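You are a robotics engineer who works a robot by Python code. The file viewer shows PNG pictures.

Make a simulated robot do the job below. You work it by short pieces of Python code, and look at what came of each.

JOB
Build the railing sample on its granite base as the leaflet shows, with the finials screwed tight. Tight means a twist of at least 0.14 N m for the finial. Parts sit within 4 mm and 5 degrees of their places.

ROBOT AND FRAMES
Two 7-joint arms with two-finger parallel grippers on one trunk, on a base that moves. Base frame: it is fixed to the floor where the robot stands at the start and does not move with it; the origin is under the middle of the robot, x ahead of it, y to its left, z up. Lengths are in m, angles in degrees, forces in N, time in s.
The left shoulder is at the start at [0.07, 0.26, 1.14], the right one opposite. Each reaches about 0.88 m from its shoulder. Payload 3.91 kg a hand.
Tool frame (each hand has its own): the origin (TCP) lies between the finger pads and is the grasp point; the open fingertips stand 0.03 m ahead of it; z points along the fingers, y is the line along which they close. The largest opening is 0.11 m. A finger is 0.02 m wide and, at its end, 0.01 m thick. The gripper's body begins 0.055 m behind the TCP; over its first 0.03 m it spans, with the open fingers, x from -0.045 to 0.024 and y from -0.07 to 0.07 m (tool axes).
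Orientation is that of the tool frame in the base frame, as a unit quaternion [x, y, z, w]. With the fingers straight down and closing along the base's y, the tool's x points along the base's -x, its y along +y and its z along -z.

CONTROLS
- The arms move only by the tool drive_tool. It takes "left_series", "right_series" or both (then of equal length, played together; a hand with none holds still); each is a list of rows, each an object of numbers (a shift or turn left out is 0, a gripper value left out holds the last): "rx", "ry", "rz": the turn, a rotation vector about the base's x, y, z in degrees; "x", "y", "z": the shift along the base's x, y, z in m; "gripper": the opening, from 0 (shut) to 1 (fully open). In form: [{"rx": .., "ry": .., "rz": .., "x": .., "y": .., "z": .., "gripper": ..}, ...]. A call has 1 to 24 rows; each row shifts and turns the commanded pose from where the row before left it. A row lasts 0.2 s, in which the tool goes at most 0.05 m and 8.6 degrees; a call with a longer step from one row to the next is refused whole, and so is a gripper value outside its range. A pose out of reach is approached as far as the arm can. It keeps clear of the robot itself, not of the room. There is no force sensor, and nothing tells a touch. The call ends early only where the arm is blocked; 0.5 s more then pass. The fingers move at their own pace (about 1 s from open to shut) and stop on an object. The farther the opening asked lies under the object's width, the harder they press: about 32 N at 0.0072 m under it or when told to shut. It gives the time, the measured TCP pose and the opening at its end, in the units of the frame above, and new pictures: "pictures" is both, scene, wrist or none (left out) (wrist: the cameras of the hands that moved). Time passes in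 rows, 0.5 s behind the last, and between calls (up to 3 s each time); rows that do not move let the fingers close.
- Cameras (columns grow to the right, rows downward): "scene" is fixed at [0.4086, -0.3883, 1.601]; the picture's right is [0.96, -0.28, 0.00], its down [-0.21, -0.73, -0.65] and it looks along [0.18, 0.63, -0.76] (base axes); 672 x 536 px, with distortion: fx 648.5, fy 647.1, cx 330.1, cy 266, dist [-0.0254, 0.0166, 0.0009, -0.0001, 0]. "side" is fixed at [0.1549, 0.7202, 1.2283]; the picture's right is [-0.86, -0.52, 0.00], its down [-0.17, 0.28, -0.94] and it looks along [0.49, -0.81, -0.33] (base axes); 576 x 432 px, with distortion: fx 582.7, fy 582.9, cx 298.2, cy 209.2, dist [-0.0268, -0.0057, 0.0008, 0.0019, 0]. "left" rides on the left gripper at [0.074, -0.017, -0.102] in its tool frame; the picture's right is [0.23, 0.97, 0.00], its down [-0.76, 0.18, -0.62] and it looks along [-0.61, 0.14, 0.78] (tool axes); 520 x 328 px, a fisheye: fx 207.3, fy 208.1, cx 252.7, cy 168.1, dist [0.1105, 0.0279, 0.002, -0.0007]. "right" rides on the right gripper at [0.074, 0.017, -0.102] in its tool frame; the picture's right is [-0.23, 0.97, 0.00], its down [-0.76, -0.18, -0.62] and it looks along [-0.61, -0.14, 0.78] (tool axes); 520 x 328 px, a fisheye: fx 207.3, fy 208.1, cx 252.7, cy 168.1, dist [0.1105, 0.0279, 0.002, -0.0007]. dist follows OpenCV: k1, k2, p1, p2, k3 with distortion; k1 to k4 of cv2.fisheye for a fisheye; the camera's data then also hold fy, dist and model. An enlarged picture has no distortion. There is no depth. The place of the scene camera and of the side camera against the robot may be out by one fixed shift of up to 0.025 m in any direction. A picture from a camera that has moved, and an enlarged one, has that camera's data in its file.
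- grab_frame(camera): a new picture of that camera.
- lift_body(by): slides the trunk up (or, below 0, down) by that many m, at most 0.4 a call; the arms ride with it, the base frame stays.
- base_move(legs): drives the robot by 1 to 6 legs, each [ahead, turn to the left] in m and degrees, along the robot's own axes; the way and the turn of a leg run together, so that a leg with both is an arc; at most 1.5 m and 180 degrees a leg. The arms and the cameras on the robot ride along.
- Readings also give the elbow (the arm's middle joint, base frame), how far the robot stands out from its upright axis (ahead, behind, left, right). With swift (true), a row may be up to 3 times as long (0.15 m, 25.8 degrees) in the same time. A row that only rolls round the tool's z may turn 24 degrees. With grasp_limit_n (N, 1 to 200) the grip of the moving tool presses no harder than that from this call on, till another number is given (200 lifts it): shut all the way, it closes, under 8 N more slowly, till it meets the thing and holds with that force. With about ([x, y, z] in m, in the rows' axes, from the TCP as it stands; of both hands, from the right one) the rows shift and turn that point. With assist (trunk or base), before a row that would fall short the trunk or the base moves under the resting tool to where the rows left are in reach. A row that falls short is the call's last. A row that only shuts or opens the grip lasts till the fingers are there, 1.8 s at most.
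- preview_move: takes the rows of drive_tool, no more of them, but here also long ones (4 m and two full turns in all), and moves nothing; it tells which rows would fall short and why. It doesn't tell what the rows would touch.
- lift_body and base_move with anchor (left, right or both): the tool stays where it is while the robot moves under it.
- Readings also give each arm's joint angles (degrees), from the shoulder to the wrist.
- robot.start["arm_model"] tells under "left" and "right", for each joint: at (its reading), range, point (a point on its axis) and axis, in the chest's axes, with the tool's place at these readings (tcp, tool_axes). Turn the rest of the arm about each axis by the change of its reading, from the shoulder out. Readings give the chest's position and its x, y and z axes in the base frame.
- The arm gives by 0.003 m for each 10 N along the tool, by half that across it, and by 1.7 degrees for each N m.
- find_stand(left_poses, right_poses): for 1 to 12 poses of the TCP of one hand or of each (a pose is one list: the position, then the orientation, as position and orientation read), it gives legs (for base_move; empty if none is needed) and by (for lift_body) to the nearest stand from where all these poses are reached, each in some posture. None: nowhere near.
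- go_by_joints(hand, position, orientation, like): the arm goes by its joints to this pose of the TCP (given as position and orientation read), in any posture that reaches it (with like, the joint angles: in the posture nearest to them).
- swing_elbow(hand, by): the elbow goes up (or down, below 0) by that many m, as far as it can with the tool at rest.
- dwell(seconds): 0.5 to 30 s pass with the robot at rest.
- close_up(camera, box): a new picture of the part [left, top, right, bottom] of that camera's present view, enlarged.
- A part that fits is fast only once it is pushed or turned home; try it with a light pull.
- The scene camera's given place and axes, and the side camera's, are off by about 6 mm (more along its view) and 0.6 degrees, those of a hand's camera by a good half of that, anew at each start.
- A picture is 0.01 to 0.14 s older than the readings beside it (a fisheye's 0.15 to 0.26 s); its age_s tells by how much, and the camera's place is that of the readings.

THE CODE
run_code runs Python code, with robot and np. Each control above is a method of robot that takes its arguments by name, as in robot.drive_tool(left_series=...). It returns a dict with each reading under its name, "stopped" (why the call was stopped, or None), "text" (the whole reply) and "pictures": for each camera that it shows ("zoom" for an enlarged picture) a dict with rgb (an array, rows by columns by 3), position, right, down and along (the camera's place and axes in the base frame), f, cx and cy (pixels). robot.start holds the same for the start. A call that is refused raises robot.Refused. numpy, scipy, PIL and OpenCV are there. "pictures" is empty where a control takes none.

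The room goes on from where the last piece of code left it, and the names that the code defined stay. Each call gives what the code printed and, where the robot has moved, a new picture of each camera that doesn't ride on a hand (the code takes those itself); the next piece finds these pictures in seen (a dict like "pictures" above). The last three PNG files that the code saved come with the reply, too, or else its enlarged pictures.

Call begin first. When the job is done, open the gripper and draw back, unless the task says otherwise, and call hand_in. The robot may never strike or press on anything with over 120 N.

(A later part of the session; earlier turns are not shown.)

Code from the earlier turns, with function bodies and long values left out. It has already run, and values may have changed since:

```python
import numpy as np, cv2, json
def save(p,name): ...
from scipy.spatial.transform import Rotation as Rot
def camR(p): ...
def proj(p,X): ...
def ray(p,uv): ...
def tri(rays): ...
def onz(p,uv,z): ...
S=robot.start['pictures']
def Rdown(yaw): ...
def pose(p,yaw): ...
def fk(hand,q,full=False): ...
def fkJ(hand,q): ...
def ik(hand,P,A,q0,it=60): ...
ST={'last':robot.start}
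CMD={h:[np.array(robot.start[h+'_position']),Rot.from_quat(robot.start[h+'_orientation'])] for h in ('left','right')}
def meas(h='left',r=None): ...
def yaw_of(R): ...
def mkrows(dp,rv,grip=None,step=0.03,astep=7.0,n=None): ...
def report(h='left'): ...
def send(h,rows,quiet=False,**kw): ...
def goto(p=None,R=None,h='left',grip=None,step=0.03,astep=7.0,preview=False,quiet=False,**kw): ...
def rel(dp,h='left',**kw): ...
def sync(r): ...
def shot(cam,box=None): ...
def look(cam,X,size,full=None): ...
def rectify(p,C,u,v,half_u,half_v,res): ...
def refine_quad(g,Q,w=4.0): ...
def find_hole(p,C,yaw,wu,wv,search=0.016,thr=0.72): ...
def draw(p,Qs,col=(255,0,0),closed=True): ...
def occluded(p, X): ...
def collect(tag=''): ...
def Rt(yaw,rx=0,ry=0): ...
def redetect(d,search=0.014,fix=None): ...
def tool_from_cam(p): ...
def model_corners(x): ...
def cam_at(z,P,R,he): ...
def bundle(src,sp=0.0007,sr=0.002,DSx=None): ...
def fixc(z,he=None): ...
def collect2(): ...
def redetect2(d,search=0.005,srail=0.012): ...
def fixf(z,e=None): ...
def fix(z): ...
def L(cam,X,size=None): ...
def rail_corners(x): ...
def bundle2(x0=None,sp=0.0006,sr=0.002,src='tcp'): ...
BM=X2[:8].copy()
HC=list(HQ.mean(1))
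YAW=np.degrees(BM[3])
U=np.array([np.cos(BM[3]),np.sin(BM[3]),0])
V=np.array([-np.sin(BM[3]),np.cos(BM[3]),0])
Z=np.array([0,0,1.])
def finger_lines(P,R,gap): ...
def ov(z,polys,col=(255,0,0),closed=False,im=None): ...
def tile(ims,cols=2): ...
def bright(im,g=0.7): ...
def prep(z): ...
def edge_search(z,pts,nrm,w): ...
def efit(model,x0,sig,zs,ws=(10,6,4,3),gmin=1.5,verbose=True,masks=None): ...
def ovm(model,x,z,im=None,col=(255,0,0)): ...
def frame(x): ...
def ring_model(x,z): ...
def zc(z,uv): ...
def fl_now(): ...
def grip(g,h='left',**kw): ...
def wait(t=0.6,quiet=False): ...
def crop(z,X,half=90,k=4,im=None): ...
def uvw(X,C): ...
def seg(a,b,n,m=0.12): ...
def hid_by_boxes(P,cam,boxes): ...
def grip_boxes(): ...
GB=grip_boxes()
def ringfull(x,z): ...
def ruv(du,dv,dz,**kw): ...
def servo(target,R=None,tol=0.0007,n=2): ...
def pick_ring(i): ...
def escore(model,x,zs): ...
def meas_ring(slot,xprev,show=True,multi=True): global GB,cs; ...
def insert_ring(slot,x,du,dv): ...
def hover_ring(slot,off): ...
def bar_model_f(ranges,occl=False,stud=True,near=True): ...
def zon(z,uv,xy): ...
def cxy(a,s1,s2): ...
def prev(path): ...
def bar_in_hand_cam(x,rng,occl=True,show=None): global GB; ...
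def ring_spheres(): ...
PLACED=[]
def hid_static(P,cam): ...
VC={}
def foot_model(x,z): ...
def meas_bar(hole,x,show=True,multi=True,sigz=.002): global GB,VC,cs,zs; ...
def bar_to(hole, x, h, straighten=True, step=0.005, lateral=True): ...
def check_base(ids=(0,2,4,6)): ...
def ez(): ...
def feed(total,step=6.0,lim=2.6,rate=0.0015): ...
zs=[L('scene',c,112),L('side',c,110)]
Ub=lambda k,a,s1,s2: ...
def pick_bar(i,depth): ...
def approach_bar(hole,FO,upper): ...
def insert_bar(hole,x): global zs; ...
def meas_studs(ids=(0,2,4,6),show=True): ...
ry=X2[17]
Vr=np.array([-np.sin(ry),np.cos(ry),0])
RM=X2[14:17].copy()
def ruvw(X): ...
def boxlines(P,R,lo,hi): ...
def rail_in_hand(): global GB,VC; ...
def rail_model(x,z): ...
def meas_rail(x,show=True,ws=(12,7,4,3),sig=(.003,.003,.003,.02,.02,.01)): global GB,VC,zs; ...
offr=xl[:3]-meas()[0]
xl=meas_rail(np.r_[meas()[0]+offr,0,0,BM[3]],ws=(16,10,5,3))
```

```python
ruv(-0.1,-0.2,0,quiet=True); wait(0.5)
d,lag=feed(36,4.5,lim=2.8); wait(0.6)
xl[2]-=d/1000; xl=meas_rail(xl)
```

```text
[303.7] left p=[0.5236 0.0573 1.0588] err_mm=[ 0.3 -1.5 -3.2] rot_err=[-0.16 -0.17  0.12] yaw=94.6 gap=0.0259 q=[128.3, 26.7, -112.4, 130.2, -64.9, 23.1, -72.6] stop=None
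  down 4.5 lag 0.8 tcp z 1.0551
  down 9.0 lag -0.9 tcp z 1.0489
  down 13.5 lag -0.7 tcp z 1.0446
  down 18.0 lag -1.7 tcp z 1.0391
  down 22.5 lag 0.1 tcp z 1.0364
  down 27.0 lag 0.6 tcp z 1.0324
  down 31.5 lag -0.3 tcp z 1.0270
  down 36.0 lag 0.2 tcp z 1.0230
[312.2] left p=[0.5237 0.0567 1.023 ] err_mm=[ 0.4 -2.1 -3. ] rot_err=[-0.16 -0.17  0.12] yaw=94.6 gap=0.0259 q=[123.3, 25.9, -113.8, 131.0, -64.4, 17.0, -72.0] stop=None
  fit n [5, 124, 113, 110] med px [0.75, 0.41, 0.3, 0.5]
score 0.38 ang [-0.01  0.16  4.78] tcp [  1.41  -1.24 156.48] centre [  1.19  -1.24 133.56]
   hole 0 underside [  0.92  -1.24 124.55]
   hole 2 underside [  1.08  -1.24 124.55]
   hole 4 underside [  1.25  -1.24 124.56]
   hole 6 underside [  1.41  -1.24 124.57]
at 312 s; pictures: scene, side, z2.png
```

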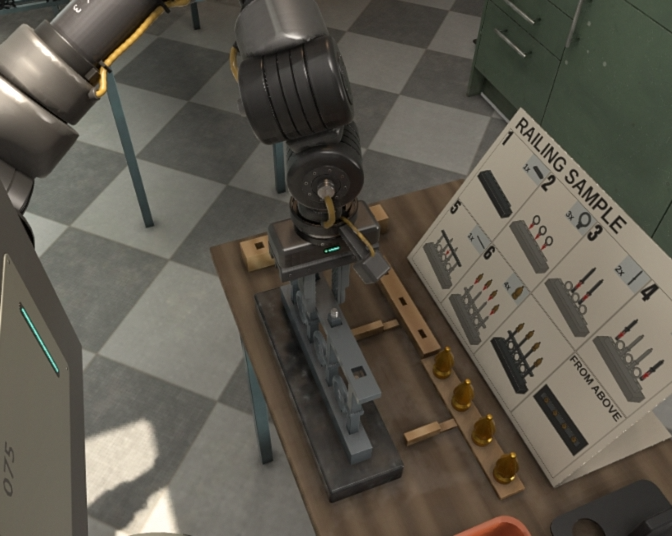

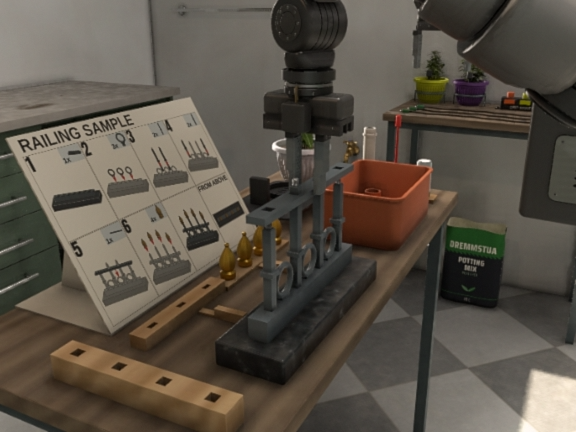

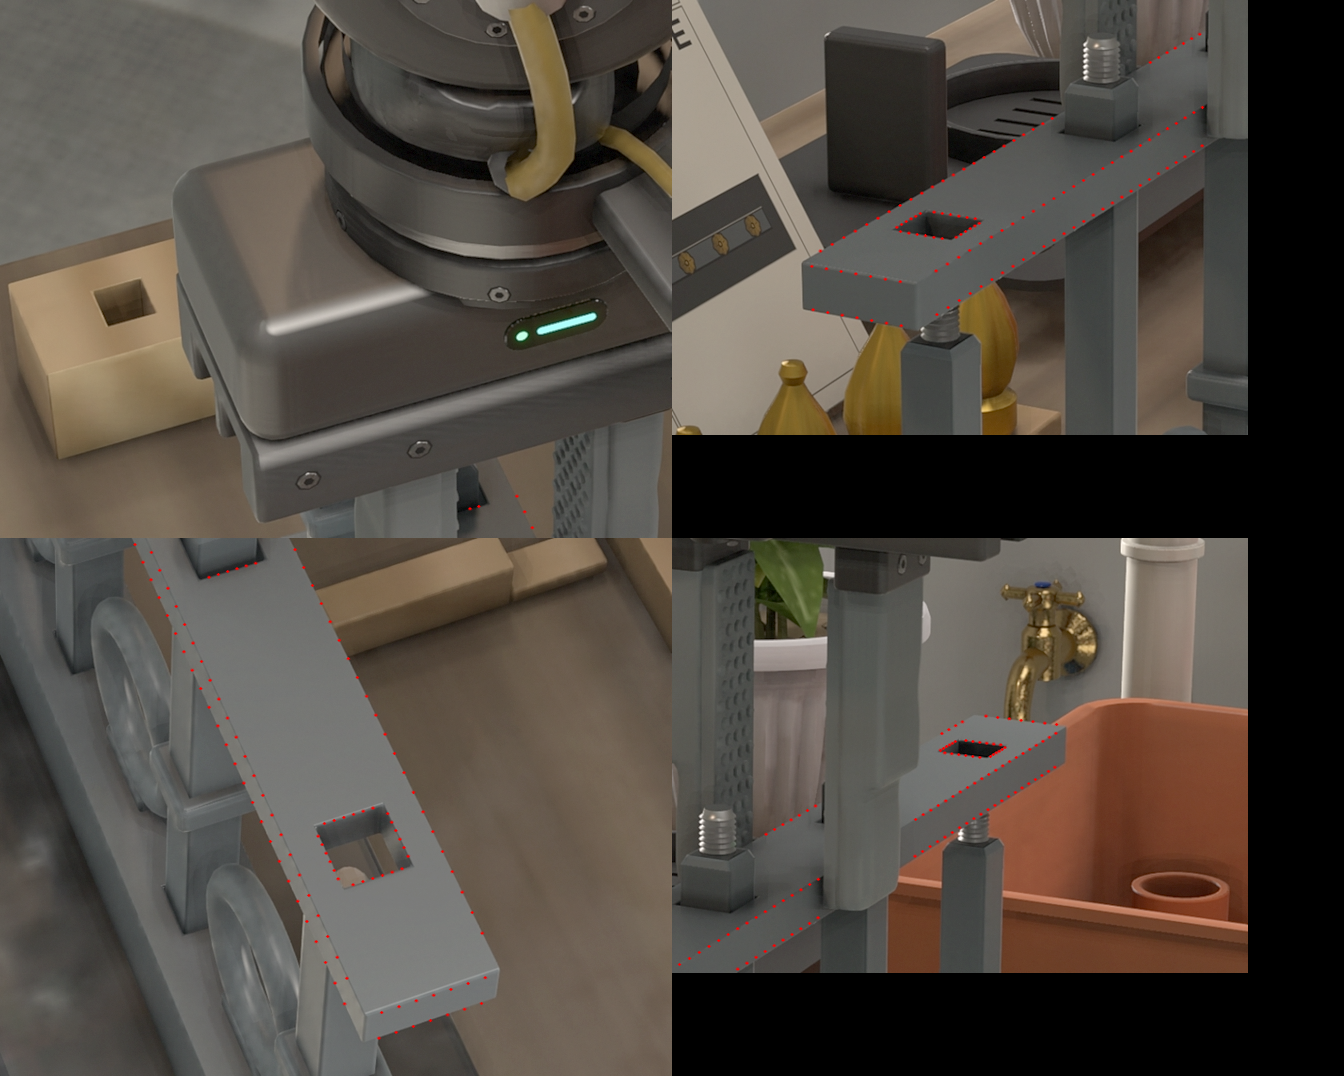

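```python
ruv(-1.0,1.0,0,quiet=True); wait(0.5); xl[:3]+=(-1.0*U+1.0*V)/1000
d,lag=feed(27,4.5,lim=2.8); wait(0.6)
xl[2]-=d/1000; xl=meas_rail(xl,False)
if lag<2.8:
    f=uvw(xl[:3],HC[3]); ruv(-f[0]*0.8,-f[1]*0.8,0,quiet=True); xl[:3]-=(f[0]*U+f[1]*V)*0.8/1000
    d,lag=feed(f[2]-9-74,5,lim=2.8); wait(0.6); xl[2]-=d/1000; xl=meas_rail(xl)
    t=HC[2]+0.155*Z; z=L('side',t,96); save(bright(crop(z,t,130,3)['rgb'],0.55),'z1.png')
```

```text
[313.3] left p=[0.522  0.0592 1.0221] err_mm=[-0.2 -0.5 -3.9] rot_err=[-0.16 -0.17  0.12] yaw=94.6 gap=0.0259 q=[123.4, 26.2, -113.8, 131.3, -64.4, 16.9, -71.9] stop=None
  down 4.5 lag 1.0 tcp z 1.0186
  down 9.0 lag 1.5 tcp z 1.0146
  down 13.5 lag -0.3 tcp z 1.0083
  down 18.0 lag 1.1 tcp z 1.0052
  down 22.5 lag 1.6 tcp z 1.0012
  down 27.0 lag 1.8 tcp z 0.9969
[319.5] left p=[0.5217 0.0581 0.9969] err_mm=[-0.5 -1.6 -2.1] rot_err=[-0.16 -0.17  0.12] yaw=94.6 gap=0.0259 q=[120.0, 25.4, -115.4, 131.6, -63.7, 12.4, -71.5] stop=None
  fit n [3, 113, 92, 97] med px [0.11, 0.42, 0.16, 0.37]
score 0.43 ang [-0.02  0.02  4.8 ] tcp [ -0.47   0.32 130.38] centre [ -0.77   0.16 107.66]
   hole 0 underside [-1.05  0.16 98.63]
   hole 2 underside [-0.86  0.16 98.65]
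   hole 4 underside [-0.68  0.16 98.67]
   hole 6 underside [-0.49  0.16 98.69]
  down 5.0 lag -0.1 tcp z 0.9909
  down 10.0 lag -0.0 tcp z 0.9860
  down 15.0 lag -2.0 tcp z 0.9790
  down 20.0 lag 0.1 tcp z 0.9761
  down 24.7 lag -1.2 tcp z 0.9701
[325.9] left p=[0.5221 0.058  0.9702] err_mm=[-0.8 -1.6 -4.1] rot_err=[-0.16 -0.17  0.12] yaw=94.6 gap=0.0259 q=[116.7, 24.8, -117.3, 131.3, -62.8, 8.2, -71.9] stop=None
  fit n [1, 112, 77, 84] med px [0.13, 0.48, 0.15, 0.33]
score 0.42 ang [0.02 0.04 4.81] tcp [ -0.08   0.19 103.68] centre [-0.36  0.71 81.91]
   hole 0 underside [-0.66  0.72 72.95]
   hole 2 underside [-0.46  0.72 72.93]
   hole 4 underside [-0.26  0.72 72.9 ]
   hole 6 underside [-0.07  0.72 72.87]
at 326 s; pictures: scene, side, z2.png, z1.png
```

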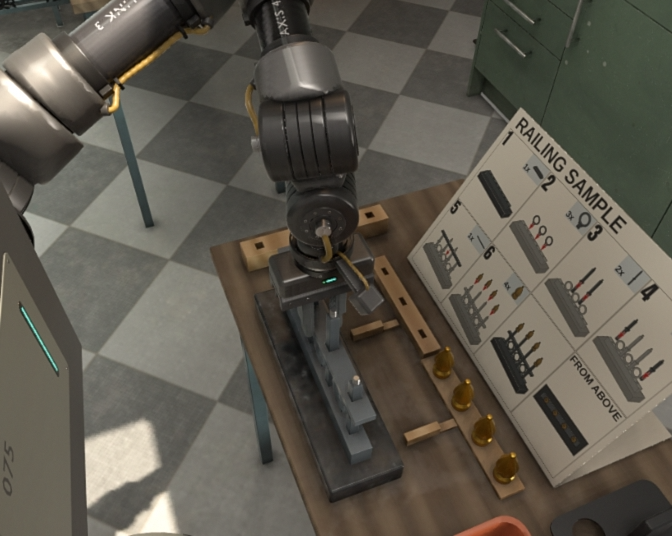

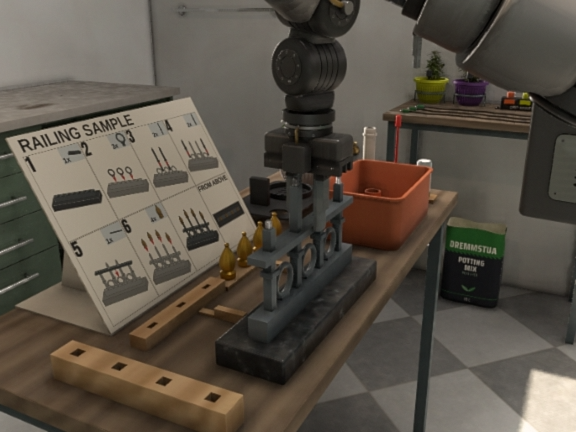

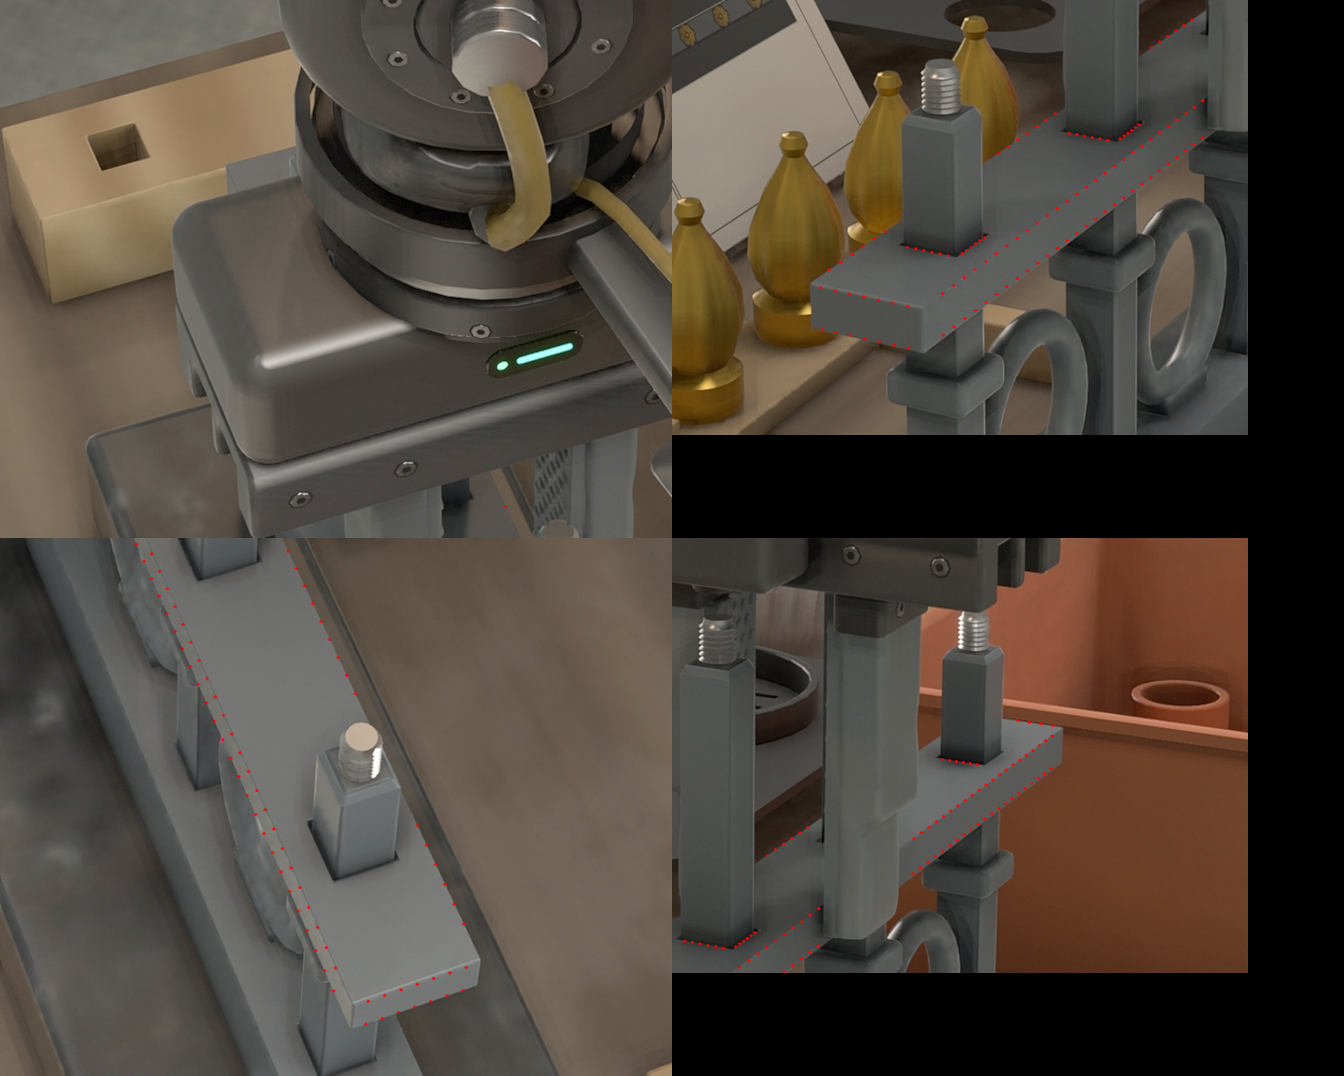

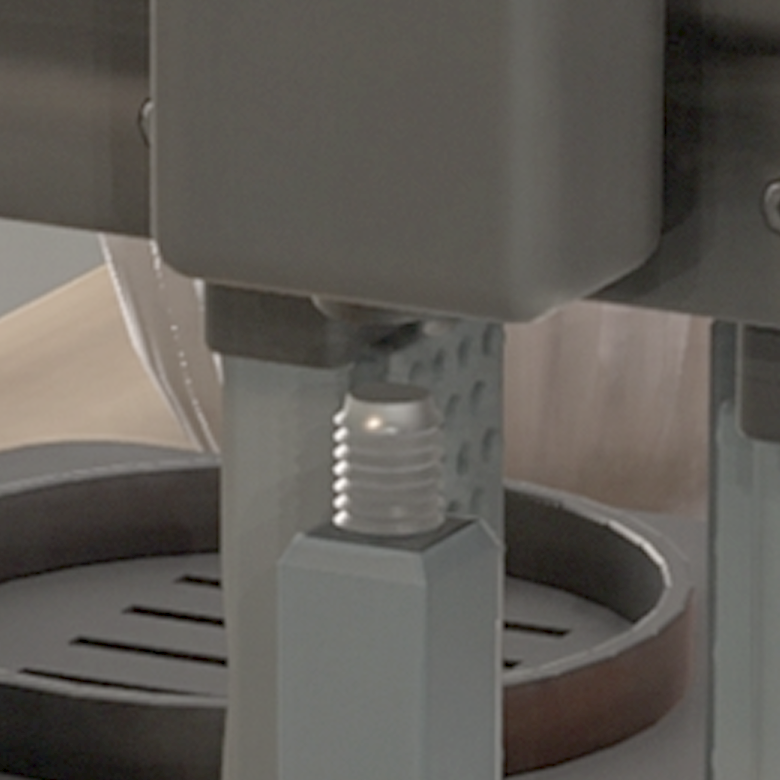

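```python
ruv(0.3,-0.5,-3.3,step=0.001); wait(0.5); xl[2]-=0.0033
def rail_h():
    z=L('side',HC[0]+0.07*Z,96); return z
for F in (10,6,4,3,2.5,2,1.5):
    send('left',[dict(gripper=0.0)]+[dict(x=0.0)]*5,quiet=True,grasp_limit_n=F)
    g=ST['last']['left_finger_gap']; print(F,'gap',g,'ez',round(ez(),1))
    if g<0.025:
        grip(0.36); break
    xl=meas_rail(xl,False,ws=(14,8,4,3))
    if uvw(xl[:3],HC[3])[2]<70: break
save(bright(rail_h()['rgb']),'z1.png')
```

```text
[326.8] left p=[0.5228 0.0571 0.9676] err_mm=[-0.4 -2.1 -3.4] rot_err=[-0.07 -0.25  0.12] yaw=94.6 gap=0.0259 q=[116.2, 24.5, -117.5, 130.8, -62.8, 7.9, -72.3] stop=None
[327.3] left p=[0.5228 0.0571 0.9676] err_mm=[-0.4 -2.1 -3.4] rot_err=[-0.08 -0.08  0.28] yaw=94.8 gap=0.0259 q=[116.2, 24.5, -117.5, 130.8, -62.8, 7.9, -72.2] stop=None
10 gap 0.0259 ez -3.9
  fit n [0, 89, 77, 69] med px [None, 0.5, 0.19, 0.31]
score 0.4 ang [0.06 0.21 4.77] tcp [  0.47  -0.46 100.58] centre [ 1.02 -0.17 78.44]
   hole 0 underside [ 0.76 -0.16 69.56]
   hole 2 underside [ 0.91 -0.16 69.48]
   hole 4 underside [ 1.06 -0.16 69.4 ]
   hole 6 underside [ 1.21 -0.16 69.32]
6 gap 0.0259 ez -3.7
  fit n [0, 90, 77, 69] med px [None, 0.48, 0.18, 0.29]
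score 0.39 ang [0.07 0.28 4.76] tcp [  0.67  -0.47 100.78] centre [ 1.19 -0.12 78.62]
   hole 0 underside [ 0.95 -0.11 69.74]
   hole 2 underside [ 1.08 -0.11 69.66]
   hole 4 underside [ 1.21 -0.11 69.58]
   hole 6 underside [ 1.34 -0.11 69.49]
4 gap 0.0259 ez -3.7
  fit n [0, 90, 77, 69] med px [None, 0.46, 0.2, 0.34]
score 0.39 ang [0.07 0.26 4.76] tcp [  0.67  -0.47 100.78] centre [ 1.22 -0.12 78.62]
   hole 0 underside [ 0.97 -0.11 69.75]
   hole 2 underside [ 1.11 -0.11 69.67]
   hole 4 underside [ 1.25 -0.11 69.58]
   hole 6 underside [ 1.39 -0.11 69.5 ]
3 gap 0.0043 ez -3.8
[334.2] left p=[0.5228 0.0569 0.9675] err_mm=[-0.4 -2.3 -3.5] rot_err=[-0.25  0.07  0.12] yaw=94.6 gap=0.0394 q=[116.1, 24.6, -117.4, 130.6, -62.9, 8.0, -72.4] stop=None
at 334 s; pictures: scene, side, z1.png
```

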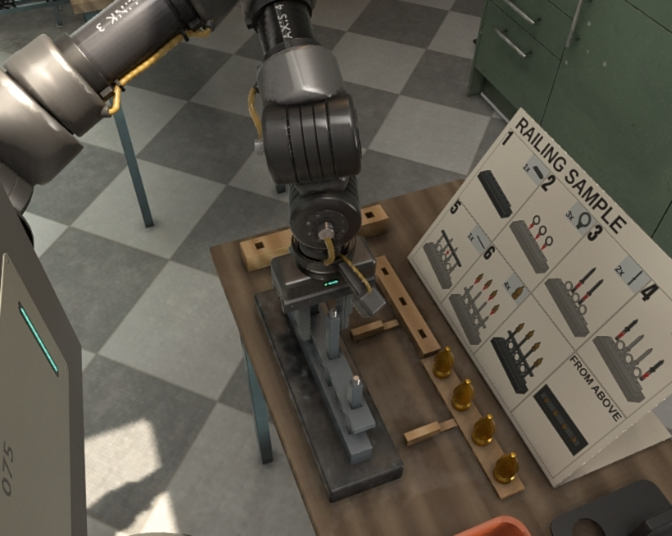

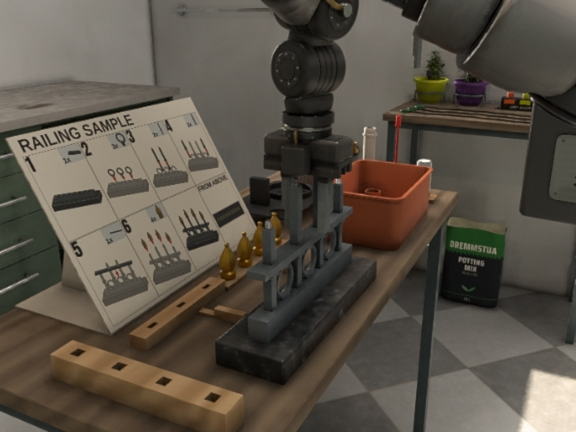

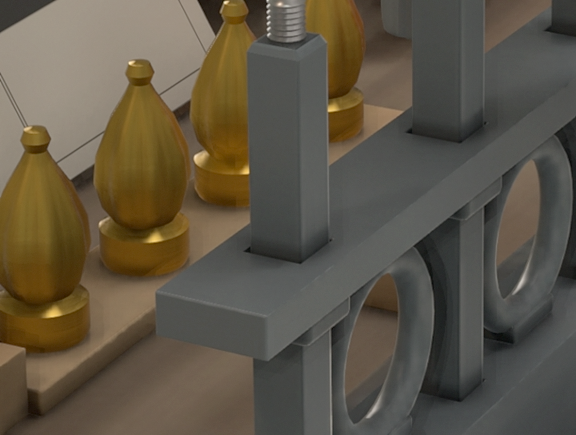

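```python
rel((0,0,0.13),step=0.015,quiet=True,grasp_limit_n=200)
goto((0.60,0.22,1.12),quiet=True); wait(0.7)
xl=meas_rail(np.r_[HC[3]+0.063*Z,0,0,BM[3]],False); meas_studs(show=False)
f1=tri([ray(fixf(dict(S['scene'],cam='scene')),(447,347)),ray(fixf(dict(S['side'],cam='side')),(228,246))])[0]
f4=tri([ray(fixf(dict(S['scene'],cam='scene')),(512,454)),ray(fixf(dict(S['side'],cam='side')),(275,213))])[0]; print(f1,f4)
FT=[f1+(f4-f1)*k/3 for k in range(4)]
zf=[L('scene',(FT[0]+FT[1])/2-0.025*Z,112),L('side',(FT[0]+FT[1])/2-0.025*Z,96),L('scene',(FT[2]+FT[3])/2-0.025*Z,112)]
save(tile([bright(z['rgb']) for z in zf]),'z1.png')
zk=crop(zf[1],FT[0]-0.03*Z,130,4); save(bright(zk['rgb']),'z2.png')
```

```text
[339.0] left p=[0.6007 0.2184 1.1144] err_mm=[ 0.7 -1.6 -5.6] rot_err=[-0.08 -0.08  0.03] yaw=94.5 gap=0.0394 q=[138.9, 40.4, -129.0, 109.3, -74.7, 32.0, -114.0] stop=None
  fit n [57, 99, 75, 95] med px [0.3, 0.37, 0.19, 0.38]
score 0.36 ang [-0.05  0.12  4.59] tcp [ 91.27 153.68 247.88] centre [ 0.44  0.15 63.85]
   hole 0 underside [ 0.53  0.14 54.77]
   hole 2 underside [ 0.46  0.14 54.82]
   hole 4 underside [ 0.38  0.14 54.88]
   hole 6 underside [ 0.31  0.14 54.94]
0 [  0.21  -0.1  119.93] [-0.03  0.05] 0.83
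2 [ -0.16   0.21 154.84] [-0.33 -0.04] 0.8
4 [ -0.21   0.41 153.5 ] [-0.62  0.2 ] 0.73
6 [ -0.03   0.29 119.98] [-0.22  0.15] 0.89
[0.6893 0.029  0.8674] [ 0.7056 -0.1359  0.8702]
at 339 s; pictures: scene, side, z1.png, z2.png
```

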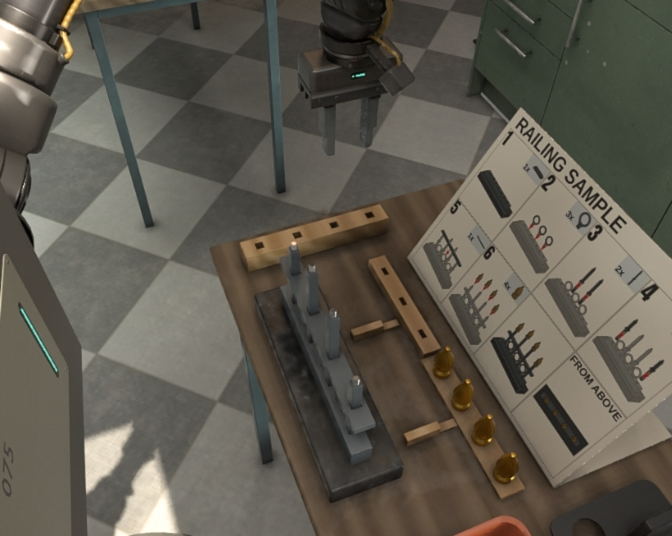

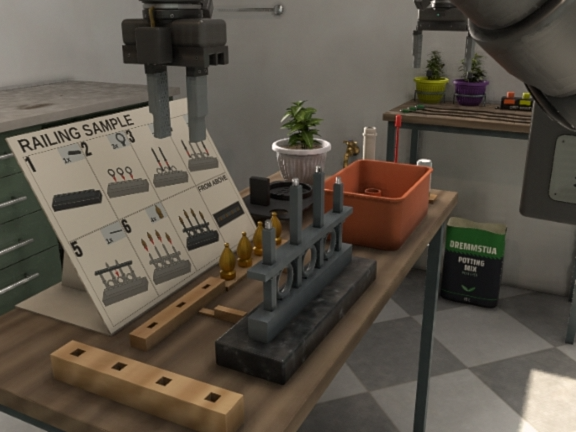

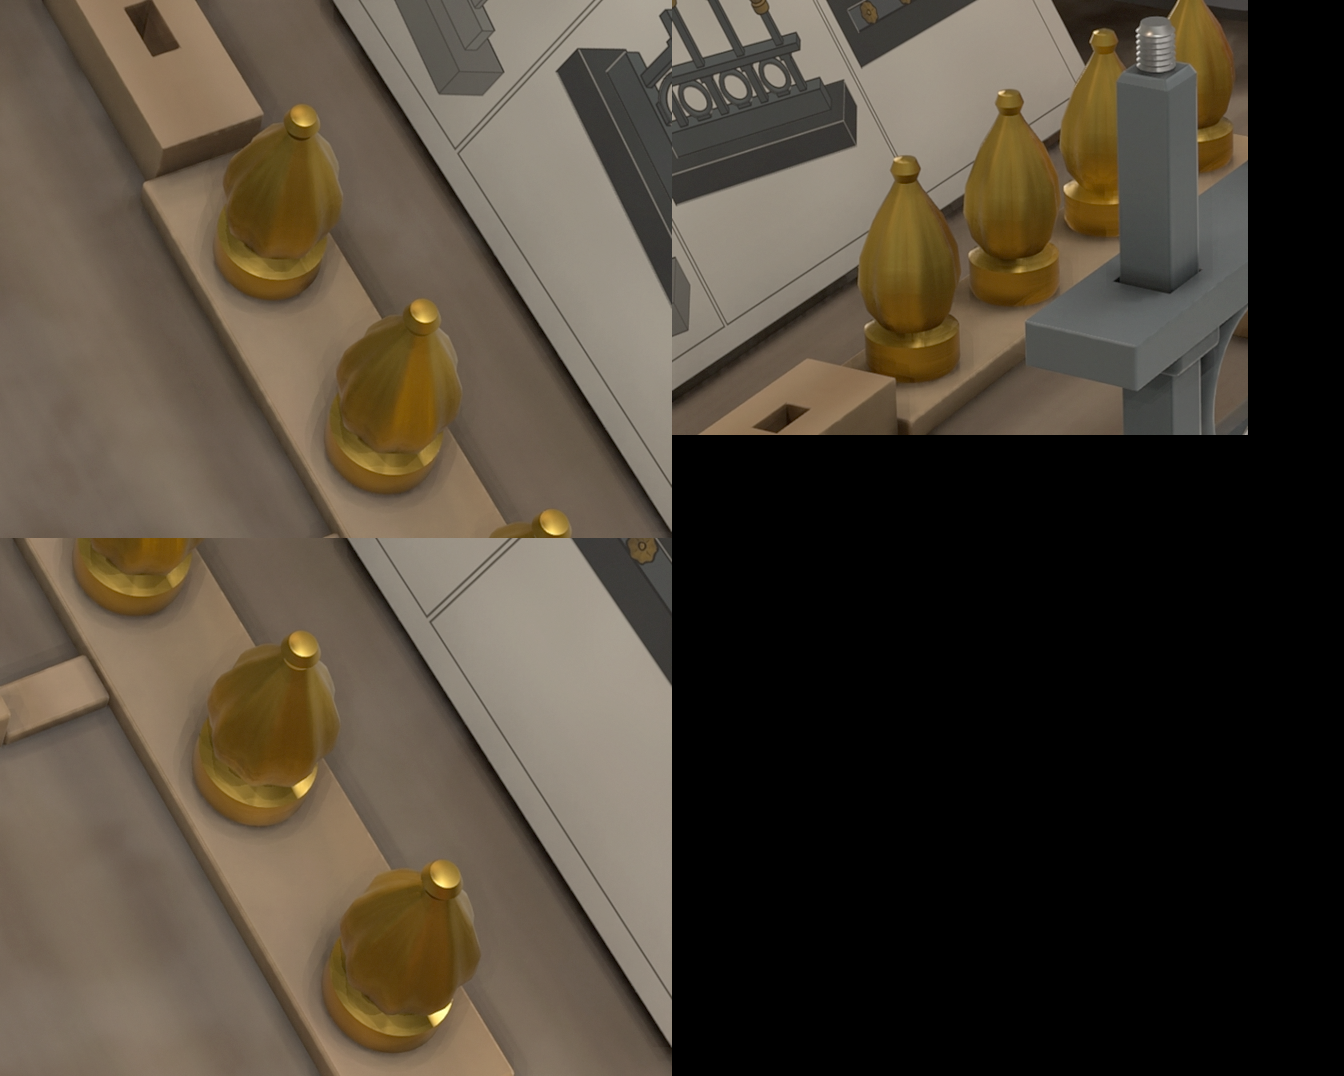

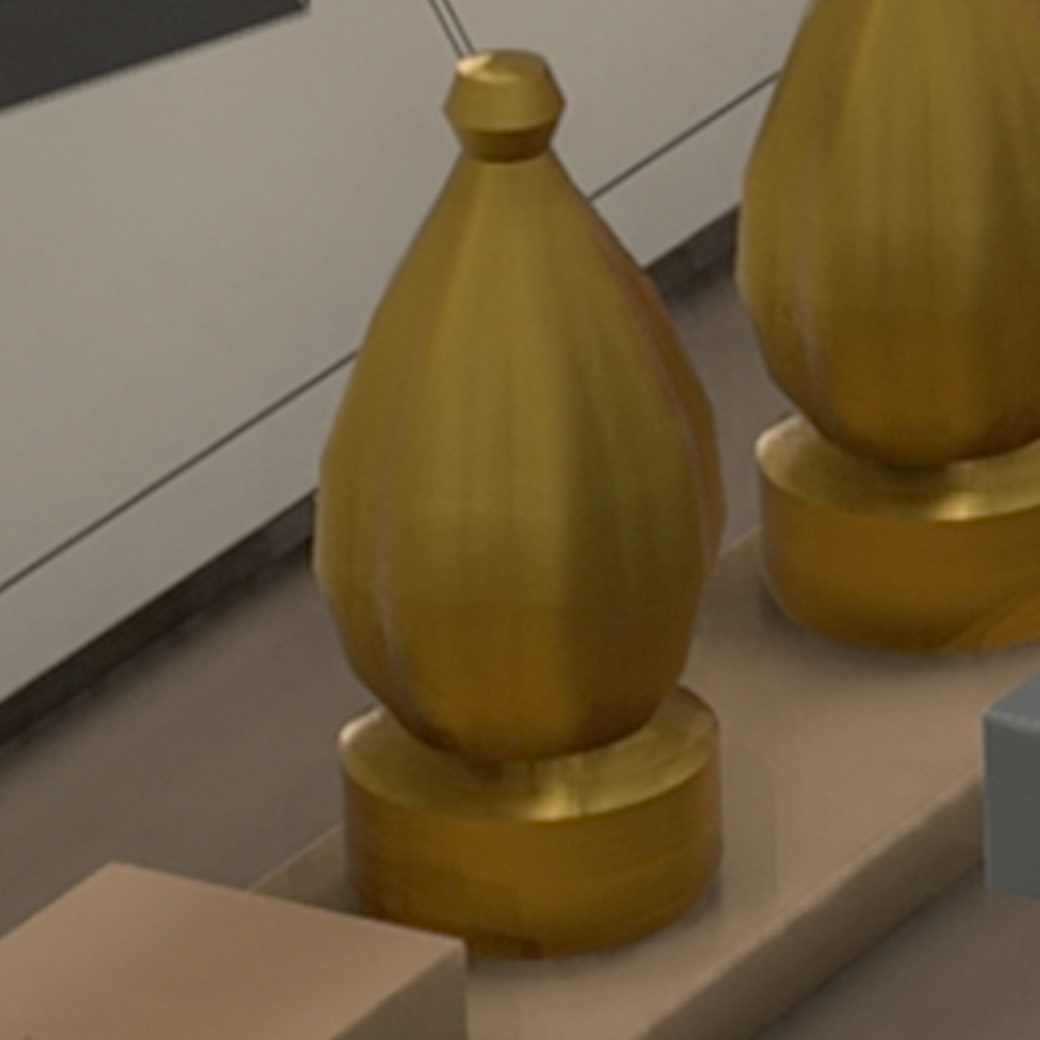

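```python
t0=tri([ray(zf[0],(302,116)),ray(zf[1],(905-672,159))]); print(t0); ax=t0[0][:2]
def rz(z,uv,ax):
    o,d=ray(z,uv); t=(np.array(ax)-o[:2])@d[:2]/(d[:2]@d[:2]); X=o+t*d; return round(float(np.linalg.norm(X[:2]-ax)*1000),2),round(float(X[2]),4)
for name,a,b in [('knob top',(460,65),(545,62)),('knob',(445,108),(566,104)),('neck',(463,148),(551,145)),('bulb up',(321,460),(714,410)),('bulb low',(314,565),(725,525)),('base top',(339,745),(720,728)),('base bot',(345,870),(723,865))]:
    print(name,rz(zk,a,ax),rz(zk,b,ax))
o,d=ray(zk,(535,958)); dirn=-d[:2]/np.linalg.norm(d[:2]); print('front bottom',zon(zk,(535,958),ax+dirn*0.013),'front top of base',zon(zk,(530,818),ax+dirn*0.013))
```

```text
(array([0.6905, 0.027 , 0.8697]), [np.float64(0.00013383907871848918), np.float64(0.00013383907871849932)])
knob top (3.04, 0.87) (2.64, 0.8699)
knob (4.17, 0.8669) (3.93, 0.8668)
neck (3.08, 0.864) (2.82, 0.8639)
bulb up (13.52, 0.8417) (13.11, 0.8439)
bulb low (14.32, 0.8339) (13.57, 0.8353)
base top (13.19, 0.8204) (12.73, 0.8201)
base bot (13.18, 0.811) (12.6, 0.8098)
front bottom 0.8097 front top of base 0.8202
at 339 s; pictures: none, as the robot has not moved
```

```python
def fin_model(x,z):
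    A=frame(x); cl=A.T@(z['position']-x[:3]); az=np.arctan2(cl[1],cl[0]); Ps=[];Ts=[]
    def arc(r,h,a0,a1,n):
        ph=az+np.radians(np.linspace(a0,a1,n)); Ps.append(np.c_[r*np.cos(ph),r*np.sin(ph),h+0*ph]); Ts.append(np.c_[-np.sin(ph),np.cos(ph),0*ph])
    def sil(r0,h0,r1,h1,n):
        # outline of a cone piece
        D=np.hypot(cl[0],cl[1]); k=(r1-r0)/(h1-h0); cs_=np.clip((r0+k*(cl[2]-h0))/D,-1,1)
        for s in(-1,1):
            a=az+s*np.arccos(cs_); p,t=seg((r0*np.cos(a),r0*np.sin(a),h0),(r1*np.cos(a),r1*np.sin(a),h1),n,0.12); Ps.append(p);Ts.append(t)
    r=0.01295
    if z['cam']=='side':
        arc(r,0,-70,70,16); sil(r,0.001,r,0.0100,8); sil(0.00285,0.0602,0.00405,0.0571,3); sil(0.00405,0.0571,0.003,0.0543,3); sil(0.0036,0.053,0.0072,0.047,4)
    elif z['cam']=='scene':
        arc(r,0,-80,80,24); sil(r,0.001,r,0.0100,5); arc(0.00405,0.0571,-110,110,10)
    else:
        arc(r,0,-75,75,24); arc(0.00405,0.0571,-100,100,14)
    P=x[:3]+np.vstack(Ps)@A.T; T=np.vstack(Ts)@A.T
    key=(id(z),tuple(np.round(x[:3],3)))
    if key not in VC:
        Rb=Rot.from_rotvec([0,0,BM[3]]); bx=[(HC[k],Rb,(-.0072,-.0072,0),(.0072,.0072,h-0.009)) for k,h in PLACED]+[(HC[3],Rb,(-.014,-.141,.053),(.014,.141,.065))]+[(HC[k],Rb,(-.012,-.012,h0),(.012,.012,h0+0.055)) for k,h0 in FINS_ON if np.linalg.norm((x[:3]-HC[k])[:2])>0.02]
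        VC[key]=hid_by_boxes(P,z['position'],GB+bx)
    return P,T,VC[key]
FINS_ON=[]; FINS=[]; GB=grip_boxes(); ims=[]
f1=np.r_[ax,0.8097]; stepv=-0.0549*Vr
for k in range(4):
    c=f1+k*stepv; VC={}; zs=[L('scene',c+0.03*Z),L('side',c+0.03*Z)]
    x=efit(fin_model,np.r_[c,0,0,0],[.002,.002,.0005,0,0,0],zs,ws=(12,7,4,3)); print(x[:3],round(escore(fin_model,x,zs),2)); FINS.append(x)
    ims+=[ovm(fin_model,x,crop(z,c+0.03*Z,160,1)) for z in zs]
save(tile(ims,4),'z1.png')
f=FINS[0]
prev([((f[0],f[1],1.10),Rdown(95.6)),((f[0],f[1],0.852),None),((FINS[3][0],FINS[3][1],0.852),None)])
```

```text
fit n [44, 52] med px [1.24, 0.47]
[0.6906 0.0272 0.8098] 0.58
Traceback (most recent call last):
  File "code70", line 29, in <module>
    ims+=[ovm(fin_model,x,crop(z,c+0.03*Z,160,1)) for z in zs]
          ~~~^^^^^^^^^^^^^^^^^^^^^^^^^^^^^^^^^^^^
  File "code24", line 34, in ovm
    for q in proj(z,Pm[vis]):
                    ~~^^^^^
IndexError: boolean index did not match indexed array along axis 0; size of axis is 52 but size of corresponding boolean axis is 44
at 339 s; pictures: 712_zoom.png, 713_zoom.png
```

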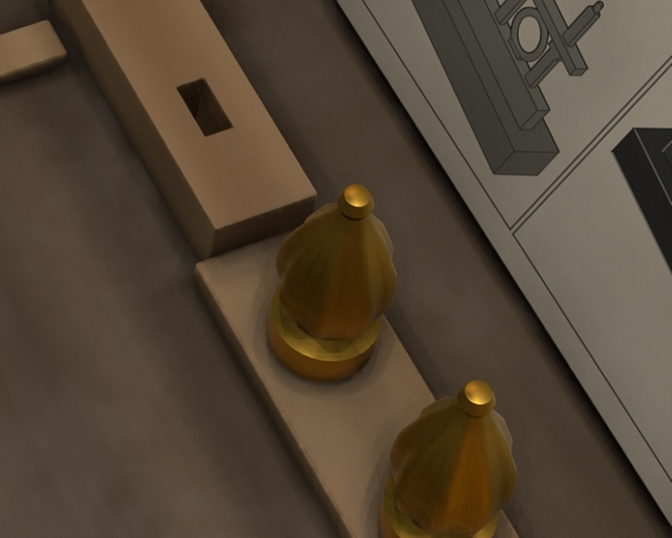

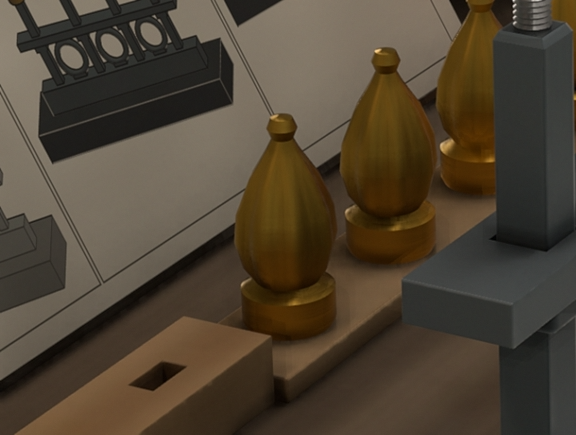

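```python
import builtins
def id(z): return (z['cam'],round(z['cx'],2),round(z['cy'],2)) if isinstance(z,dict) else builtins.id(z)
FINS=[]; ims=[]
for k in range(4):
    c=f1+k*stepv; VC={}; zs=[L('scene',c+0.03*Z),L('side',c+0.03*Z)]
    x=efit(fin_model,np.r_[c,0,0,0],[.002,.002,.0005,0,0,0],zs,ws=(12,7,4,3)); print(x[:3],round(escore(fin_model,x,zs),2)); FINS.append(x)
    ims+=[ovm(fin_model,x,crop(z,c+0.03*Z,160,1)) for z in zs]
save(tile(ims,4),'z1.png')
f=FINS[0]
prev([((f[0],f[1],1.10),Rdown(95.6)),((f[0],f[1],0.852),None),((FINS[3][0],FINS[3][1],0.852),None)])
```

```text
fit n [44, 52] med px [1.27, 0.47]
[0.6906 0.0272 0.8098] 0.56
  fit n [44, 49] med px [1.13, 0.48]
[ 0.6963 -0.0275  0.8097] 0.58
  fit n [44, 34] med px [1.1, 0.6]
[ 0.7018 -0.0821  0.8098] 0.59
  fit n [44, 34] med px [0.44, 0.47]
[ 0.7076 -0.1366  0.8103] 0.67
every row is in reach
at 339 s; pictures: scene, side, z1.png
```

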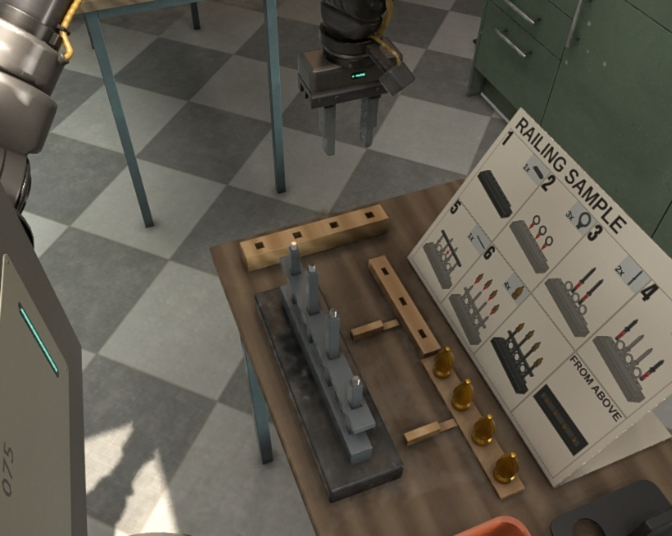

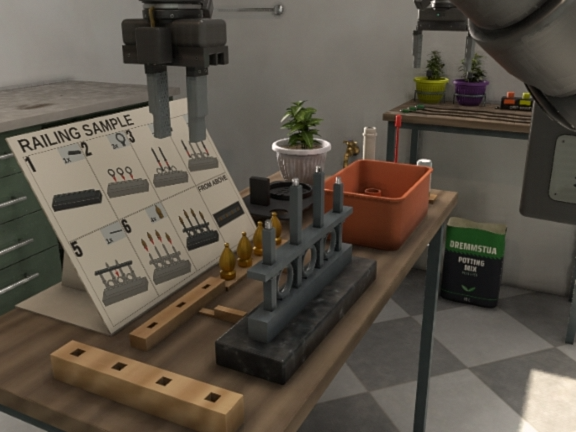

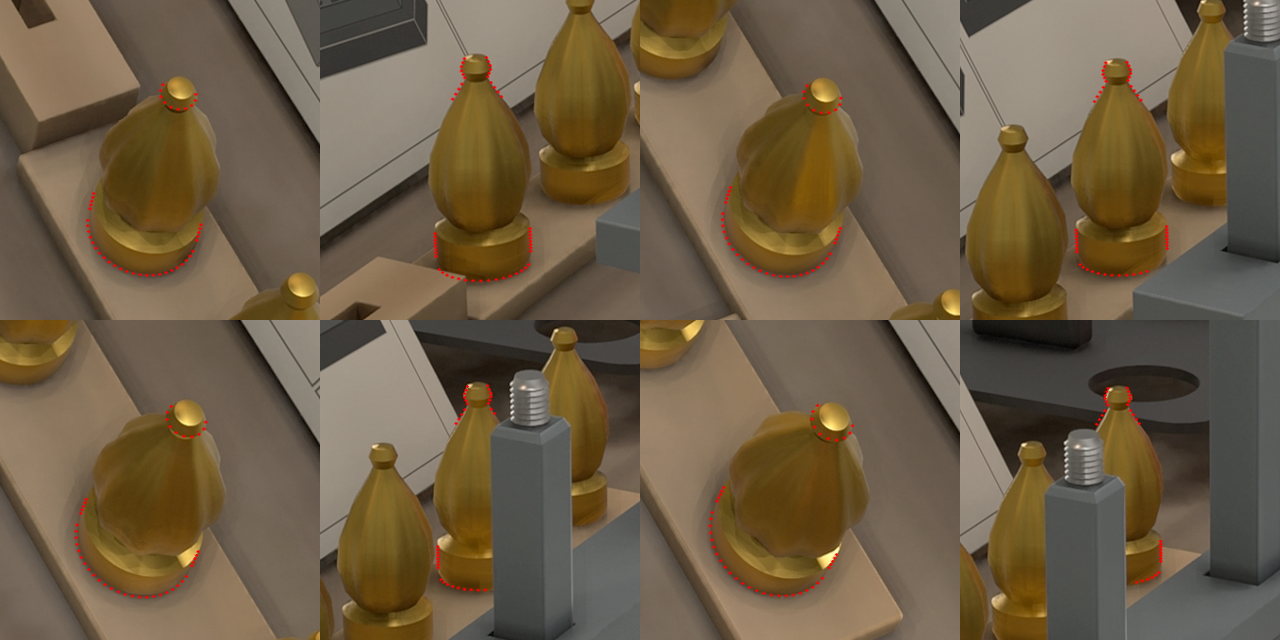

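```python
def fin_in_hand(x,free_tilt=False,sigz=.0008,name='z1.png'):
    global GB,VC; GB=grip_boxes(); VC={}; z=L('left',x[:3]+0.035*Z,110); best=None
    for du in(-1.2,0,1.2):
        for dv in(-1.5,0,1.5):
            x1=x.copy(); x1[:3]+=(du*U+dv*V)/1000; st=.02 if free_tilt else 0
            y=efit(fin_model,x1,[.003,.003,sigz,st,st,0],[z],ws=(14,8,4,3),verbose=False); sc=escore(fin_model,y,[z])
            if best is None or sc>best[0]: best=(sc,y)
    y=best[1]; P,R=meas(); t=R.inv().apply(y[:3]-P)*1000; tk=R.inv().apply(y[:3]+frame(y)[:,2]*0.057-P)*1000
    print('score',round(best[0],2),'foot in tool',t.round(2),'knob in tool',tk.round(2),'uvw',uvw(y[:3],P))
    save(ovm(fin_model,y,z,ov(z,fl_now(),(0,255,0),im=bright(z['rgb']))),name); return t
def to_finial(i):
    f=FINS[i]
    goto((f[0]+0.001,f[1]+0.001,max(1.10,CMD['left'][0][2])),Rdown(95.6),grip=0.42,quiet=True)
    goto((f[0]+0.001,f[1]+0.001,0.92),quiet=True); wait(0.5,True)
    goto((f[0]+0.001,f[1]+0.001,0.853),step=0.012,quiet=True); wait(0.7)
    return fin_in_hand(f)
t=to_finial(0)
```

```text
[345.8] left p=[0.6918 0.0272 0.8476] err_mm=[ 0.2 -1.  -5.4] rot_err=[-0.49 -0.02  0.08] yaw=95.7 gap=0.0461 q=[99.4, 11.9, -126.6, 83.4, -56.0, 13.0, -101.1] stop=None
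score 0.83 foot in tool [-0.94 -0.23 40.73] knob in tool [ -0.46  -0.21 -16.27] uvw [  0.2    0.6  -40.74]
at 346 s; pictures: scene, side, z1.png
```

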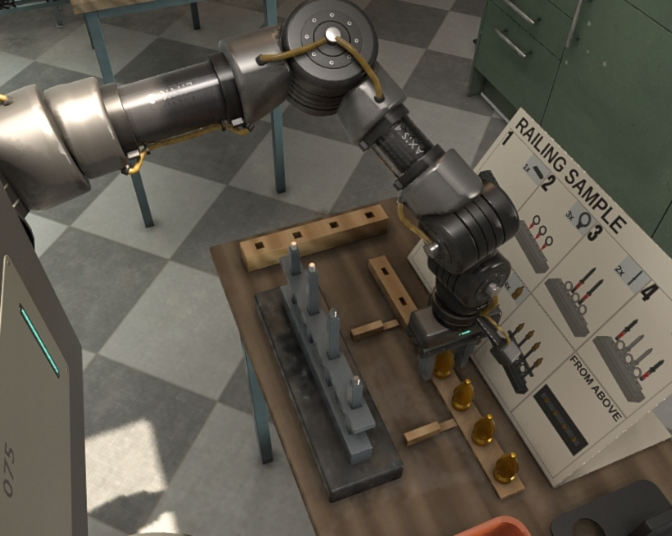

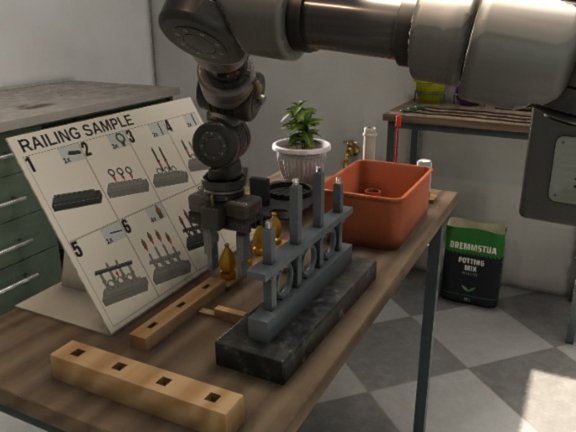

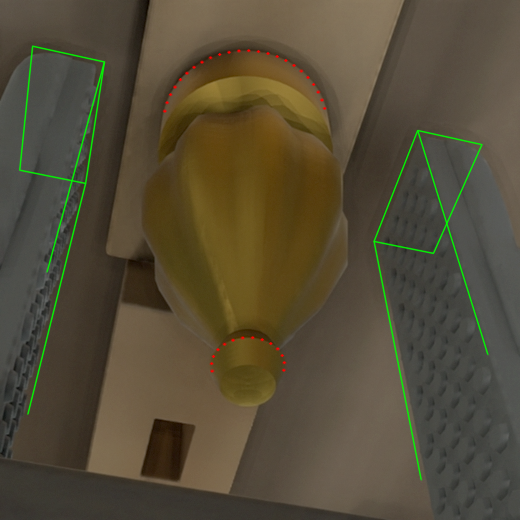

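```python
print(ST['last']['chest position'])
ruv(0,0.4,3,quiet=True); wait(0.5); grip(0,grasp_limit_n=25); wait(0.5); Pg=meas()[0].copy()
rel((0,0,0.02),step=0.003); wait(0.5)
x=FINS[0].copy(); x[2]+=0.02; t=fin_in_hand(x,True)
zs=[L('scene',x[:3]+0.01*Z),L('side',x[:3]+0.01*Z)]; save(tile([bright(z['rgb']) for z in zs]),'z2.png')
```

```text
[0.114, -0.1156, 1.1893]
[346.8] left p=[0.6909 0.026  0.8509] err_mm=[-0.7 -2.6 -5.1] rot_err=[-0.49 -0.02  0.08] yaw=95.7 gap=0.0461 q=[99.7, 11.8, -126.5, 83.6, -56.2, 13.1, -100.9] stop=None
[348.0] left p=[0.6907 0.0263 0.8508] err_mm=[-0.9 -2.3 -5.2] rot_err=[-0.49 -0.02  0.08] yaw=95.7 gap=0.0257 q=[99.7, 11.9, -126.5, 83.5, -56.2, 13.2, -101.0] stop=None
[348.5] left p=[0.6907 0.0263 0.8508] err_mm=[-0.9 -2.3 -5.2] rot_err=[-0.49 -0.02  0.08] yaw=95.7 gap=0.0257 q=[99.7, 11.9, -126.5, 83.6, -56.2, 13.1, -101.0] stop=None
[350.2] left p=[0.691  0.0273 0.8716] err_mm=[-0.6 -1.3 -4.4] rot_err=[-0.49 -0.02  0.08] yaw=95.7 gap=0.0257 q=[101.9, 12.4, -125.7, 84.8, -57.5, 14.5, -100.6] stop=None
[350.7] left p=[0.691  0.0272 0.8716] err_mm=[-0.6 -1.4 -4.4] rot_err=[-0.49 -0.02  0.08] yaw=95.7 gap=0.0257 q=[101.9, 12.3, -125.7, 84.8, -57.5, 14.5, -100.6] stop=None
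score 0.89 foot in tool [-0.11 -0.27 40.64] knob in tool [  1.53  -0.56 -16.34] uvw [  0.26  -0.23 -40.64]
at 351 s; pictures: scene, side, z1.png, z2.png
```

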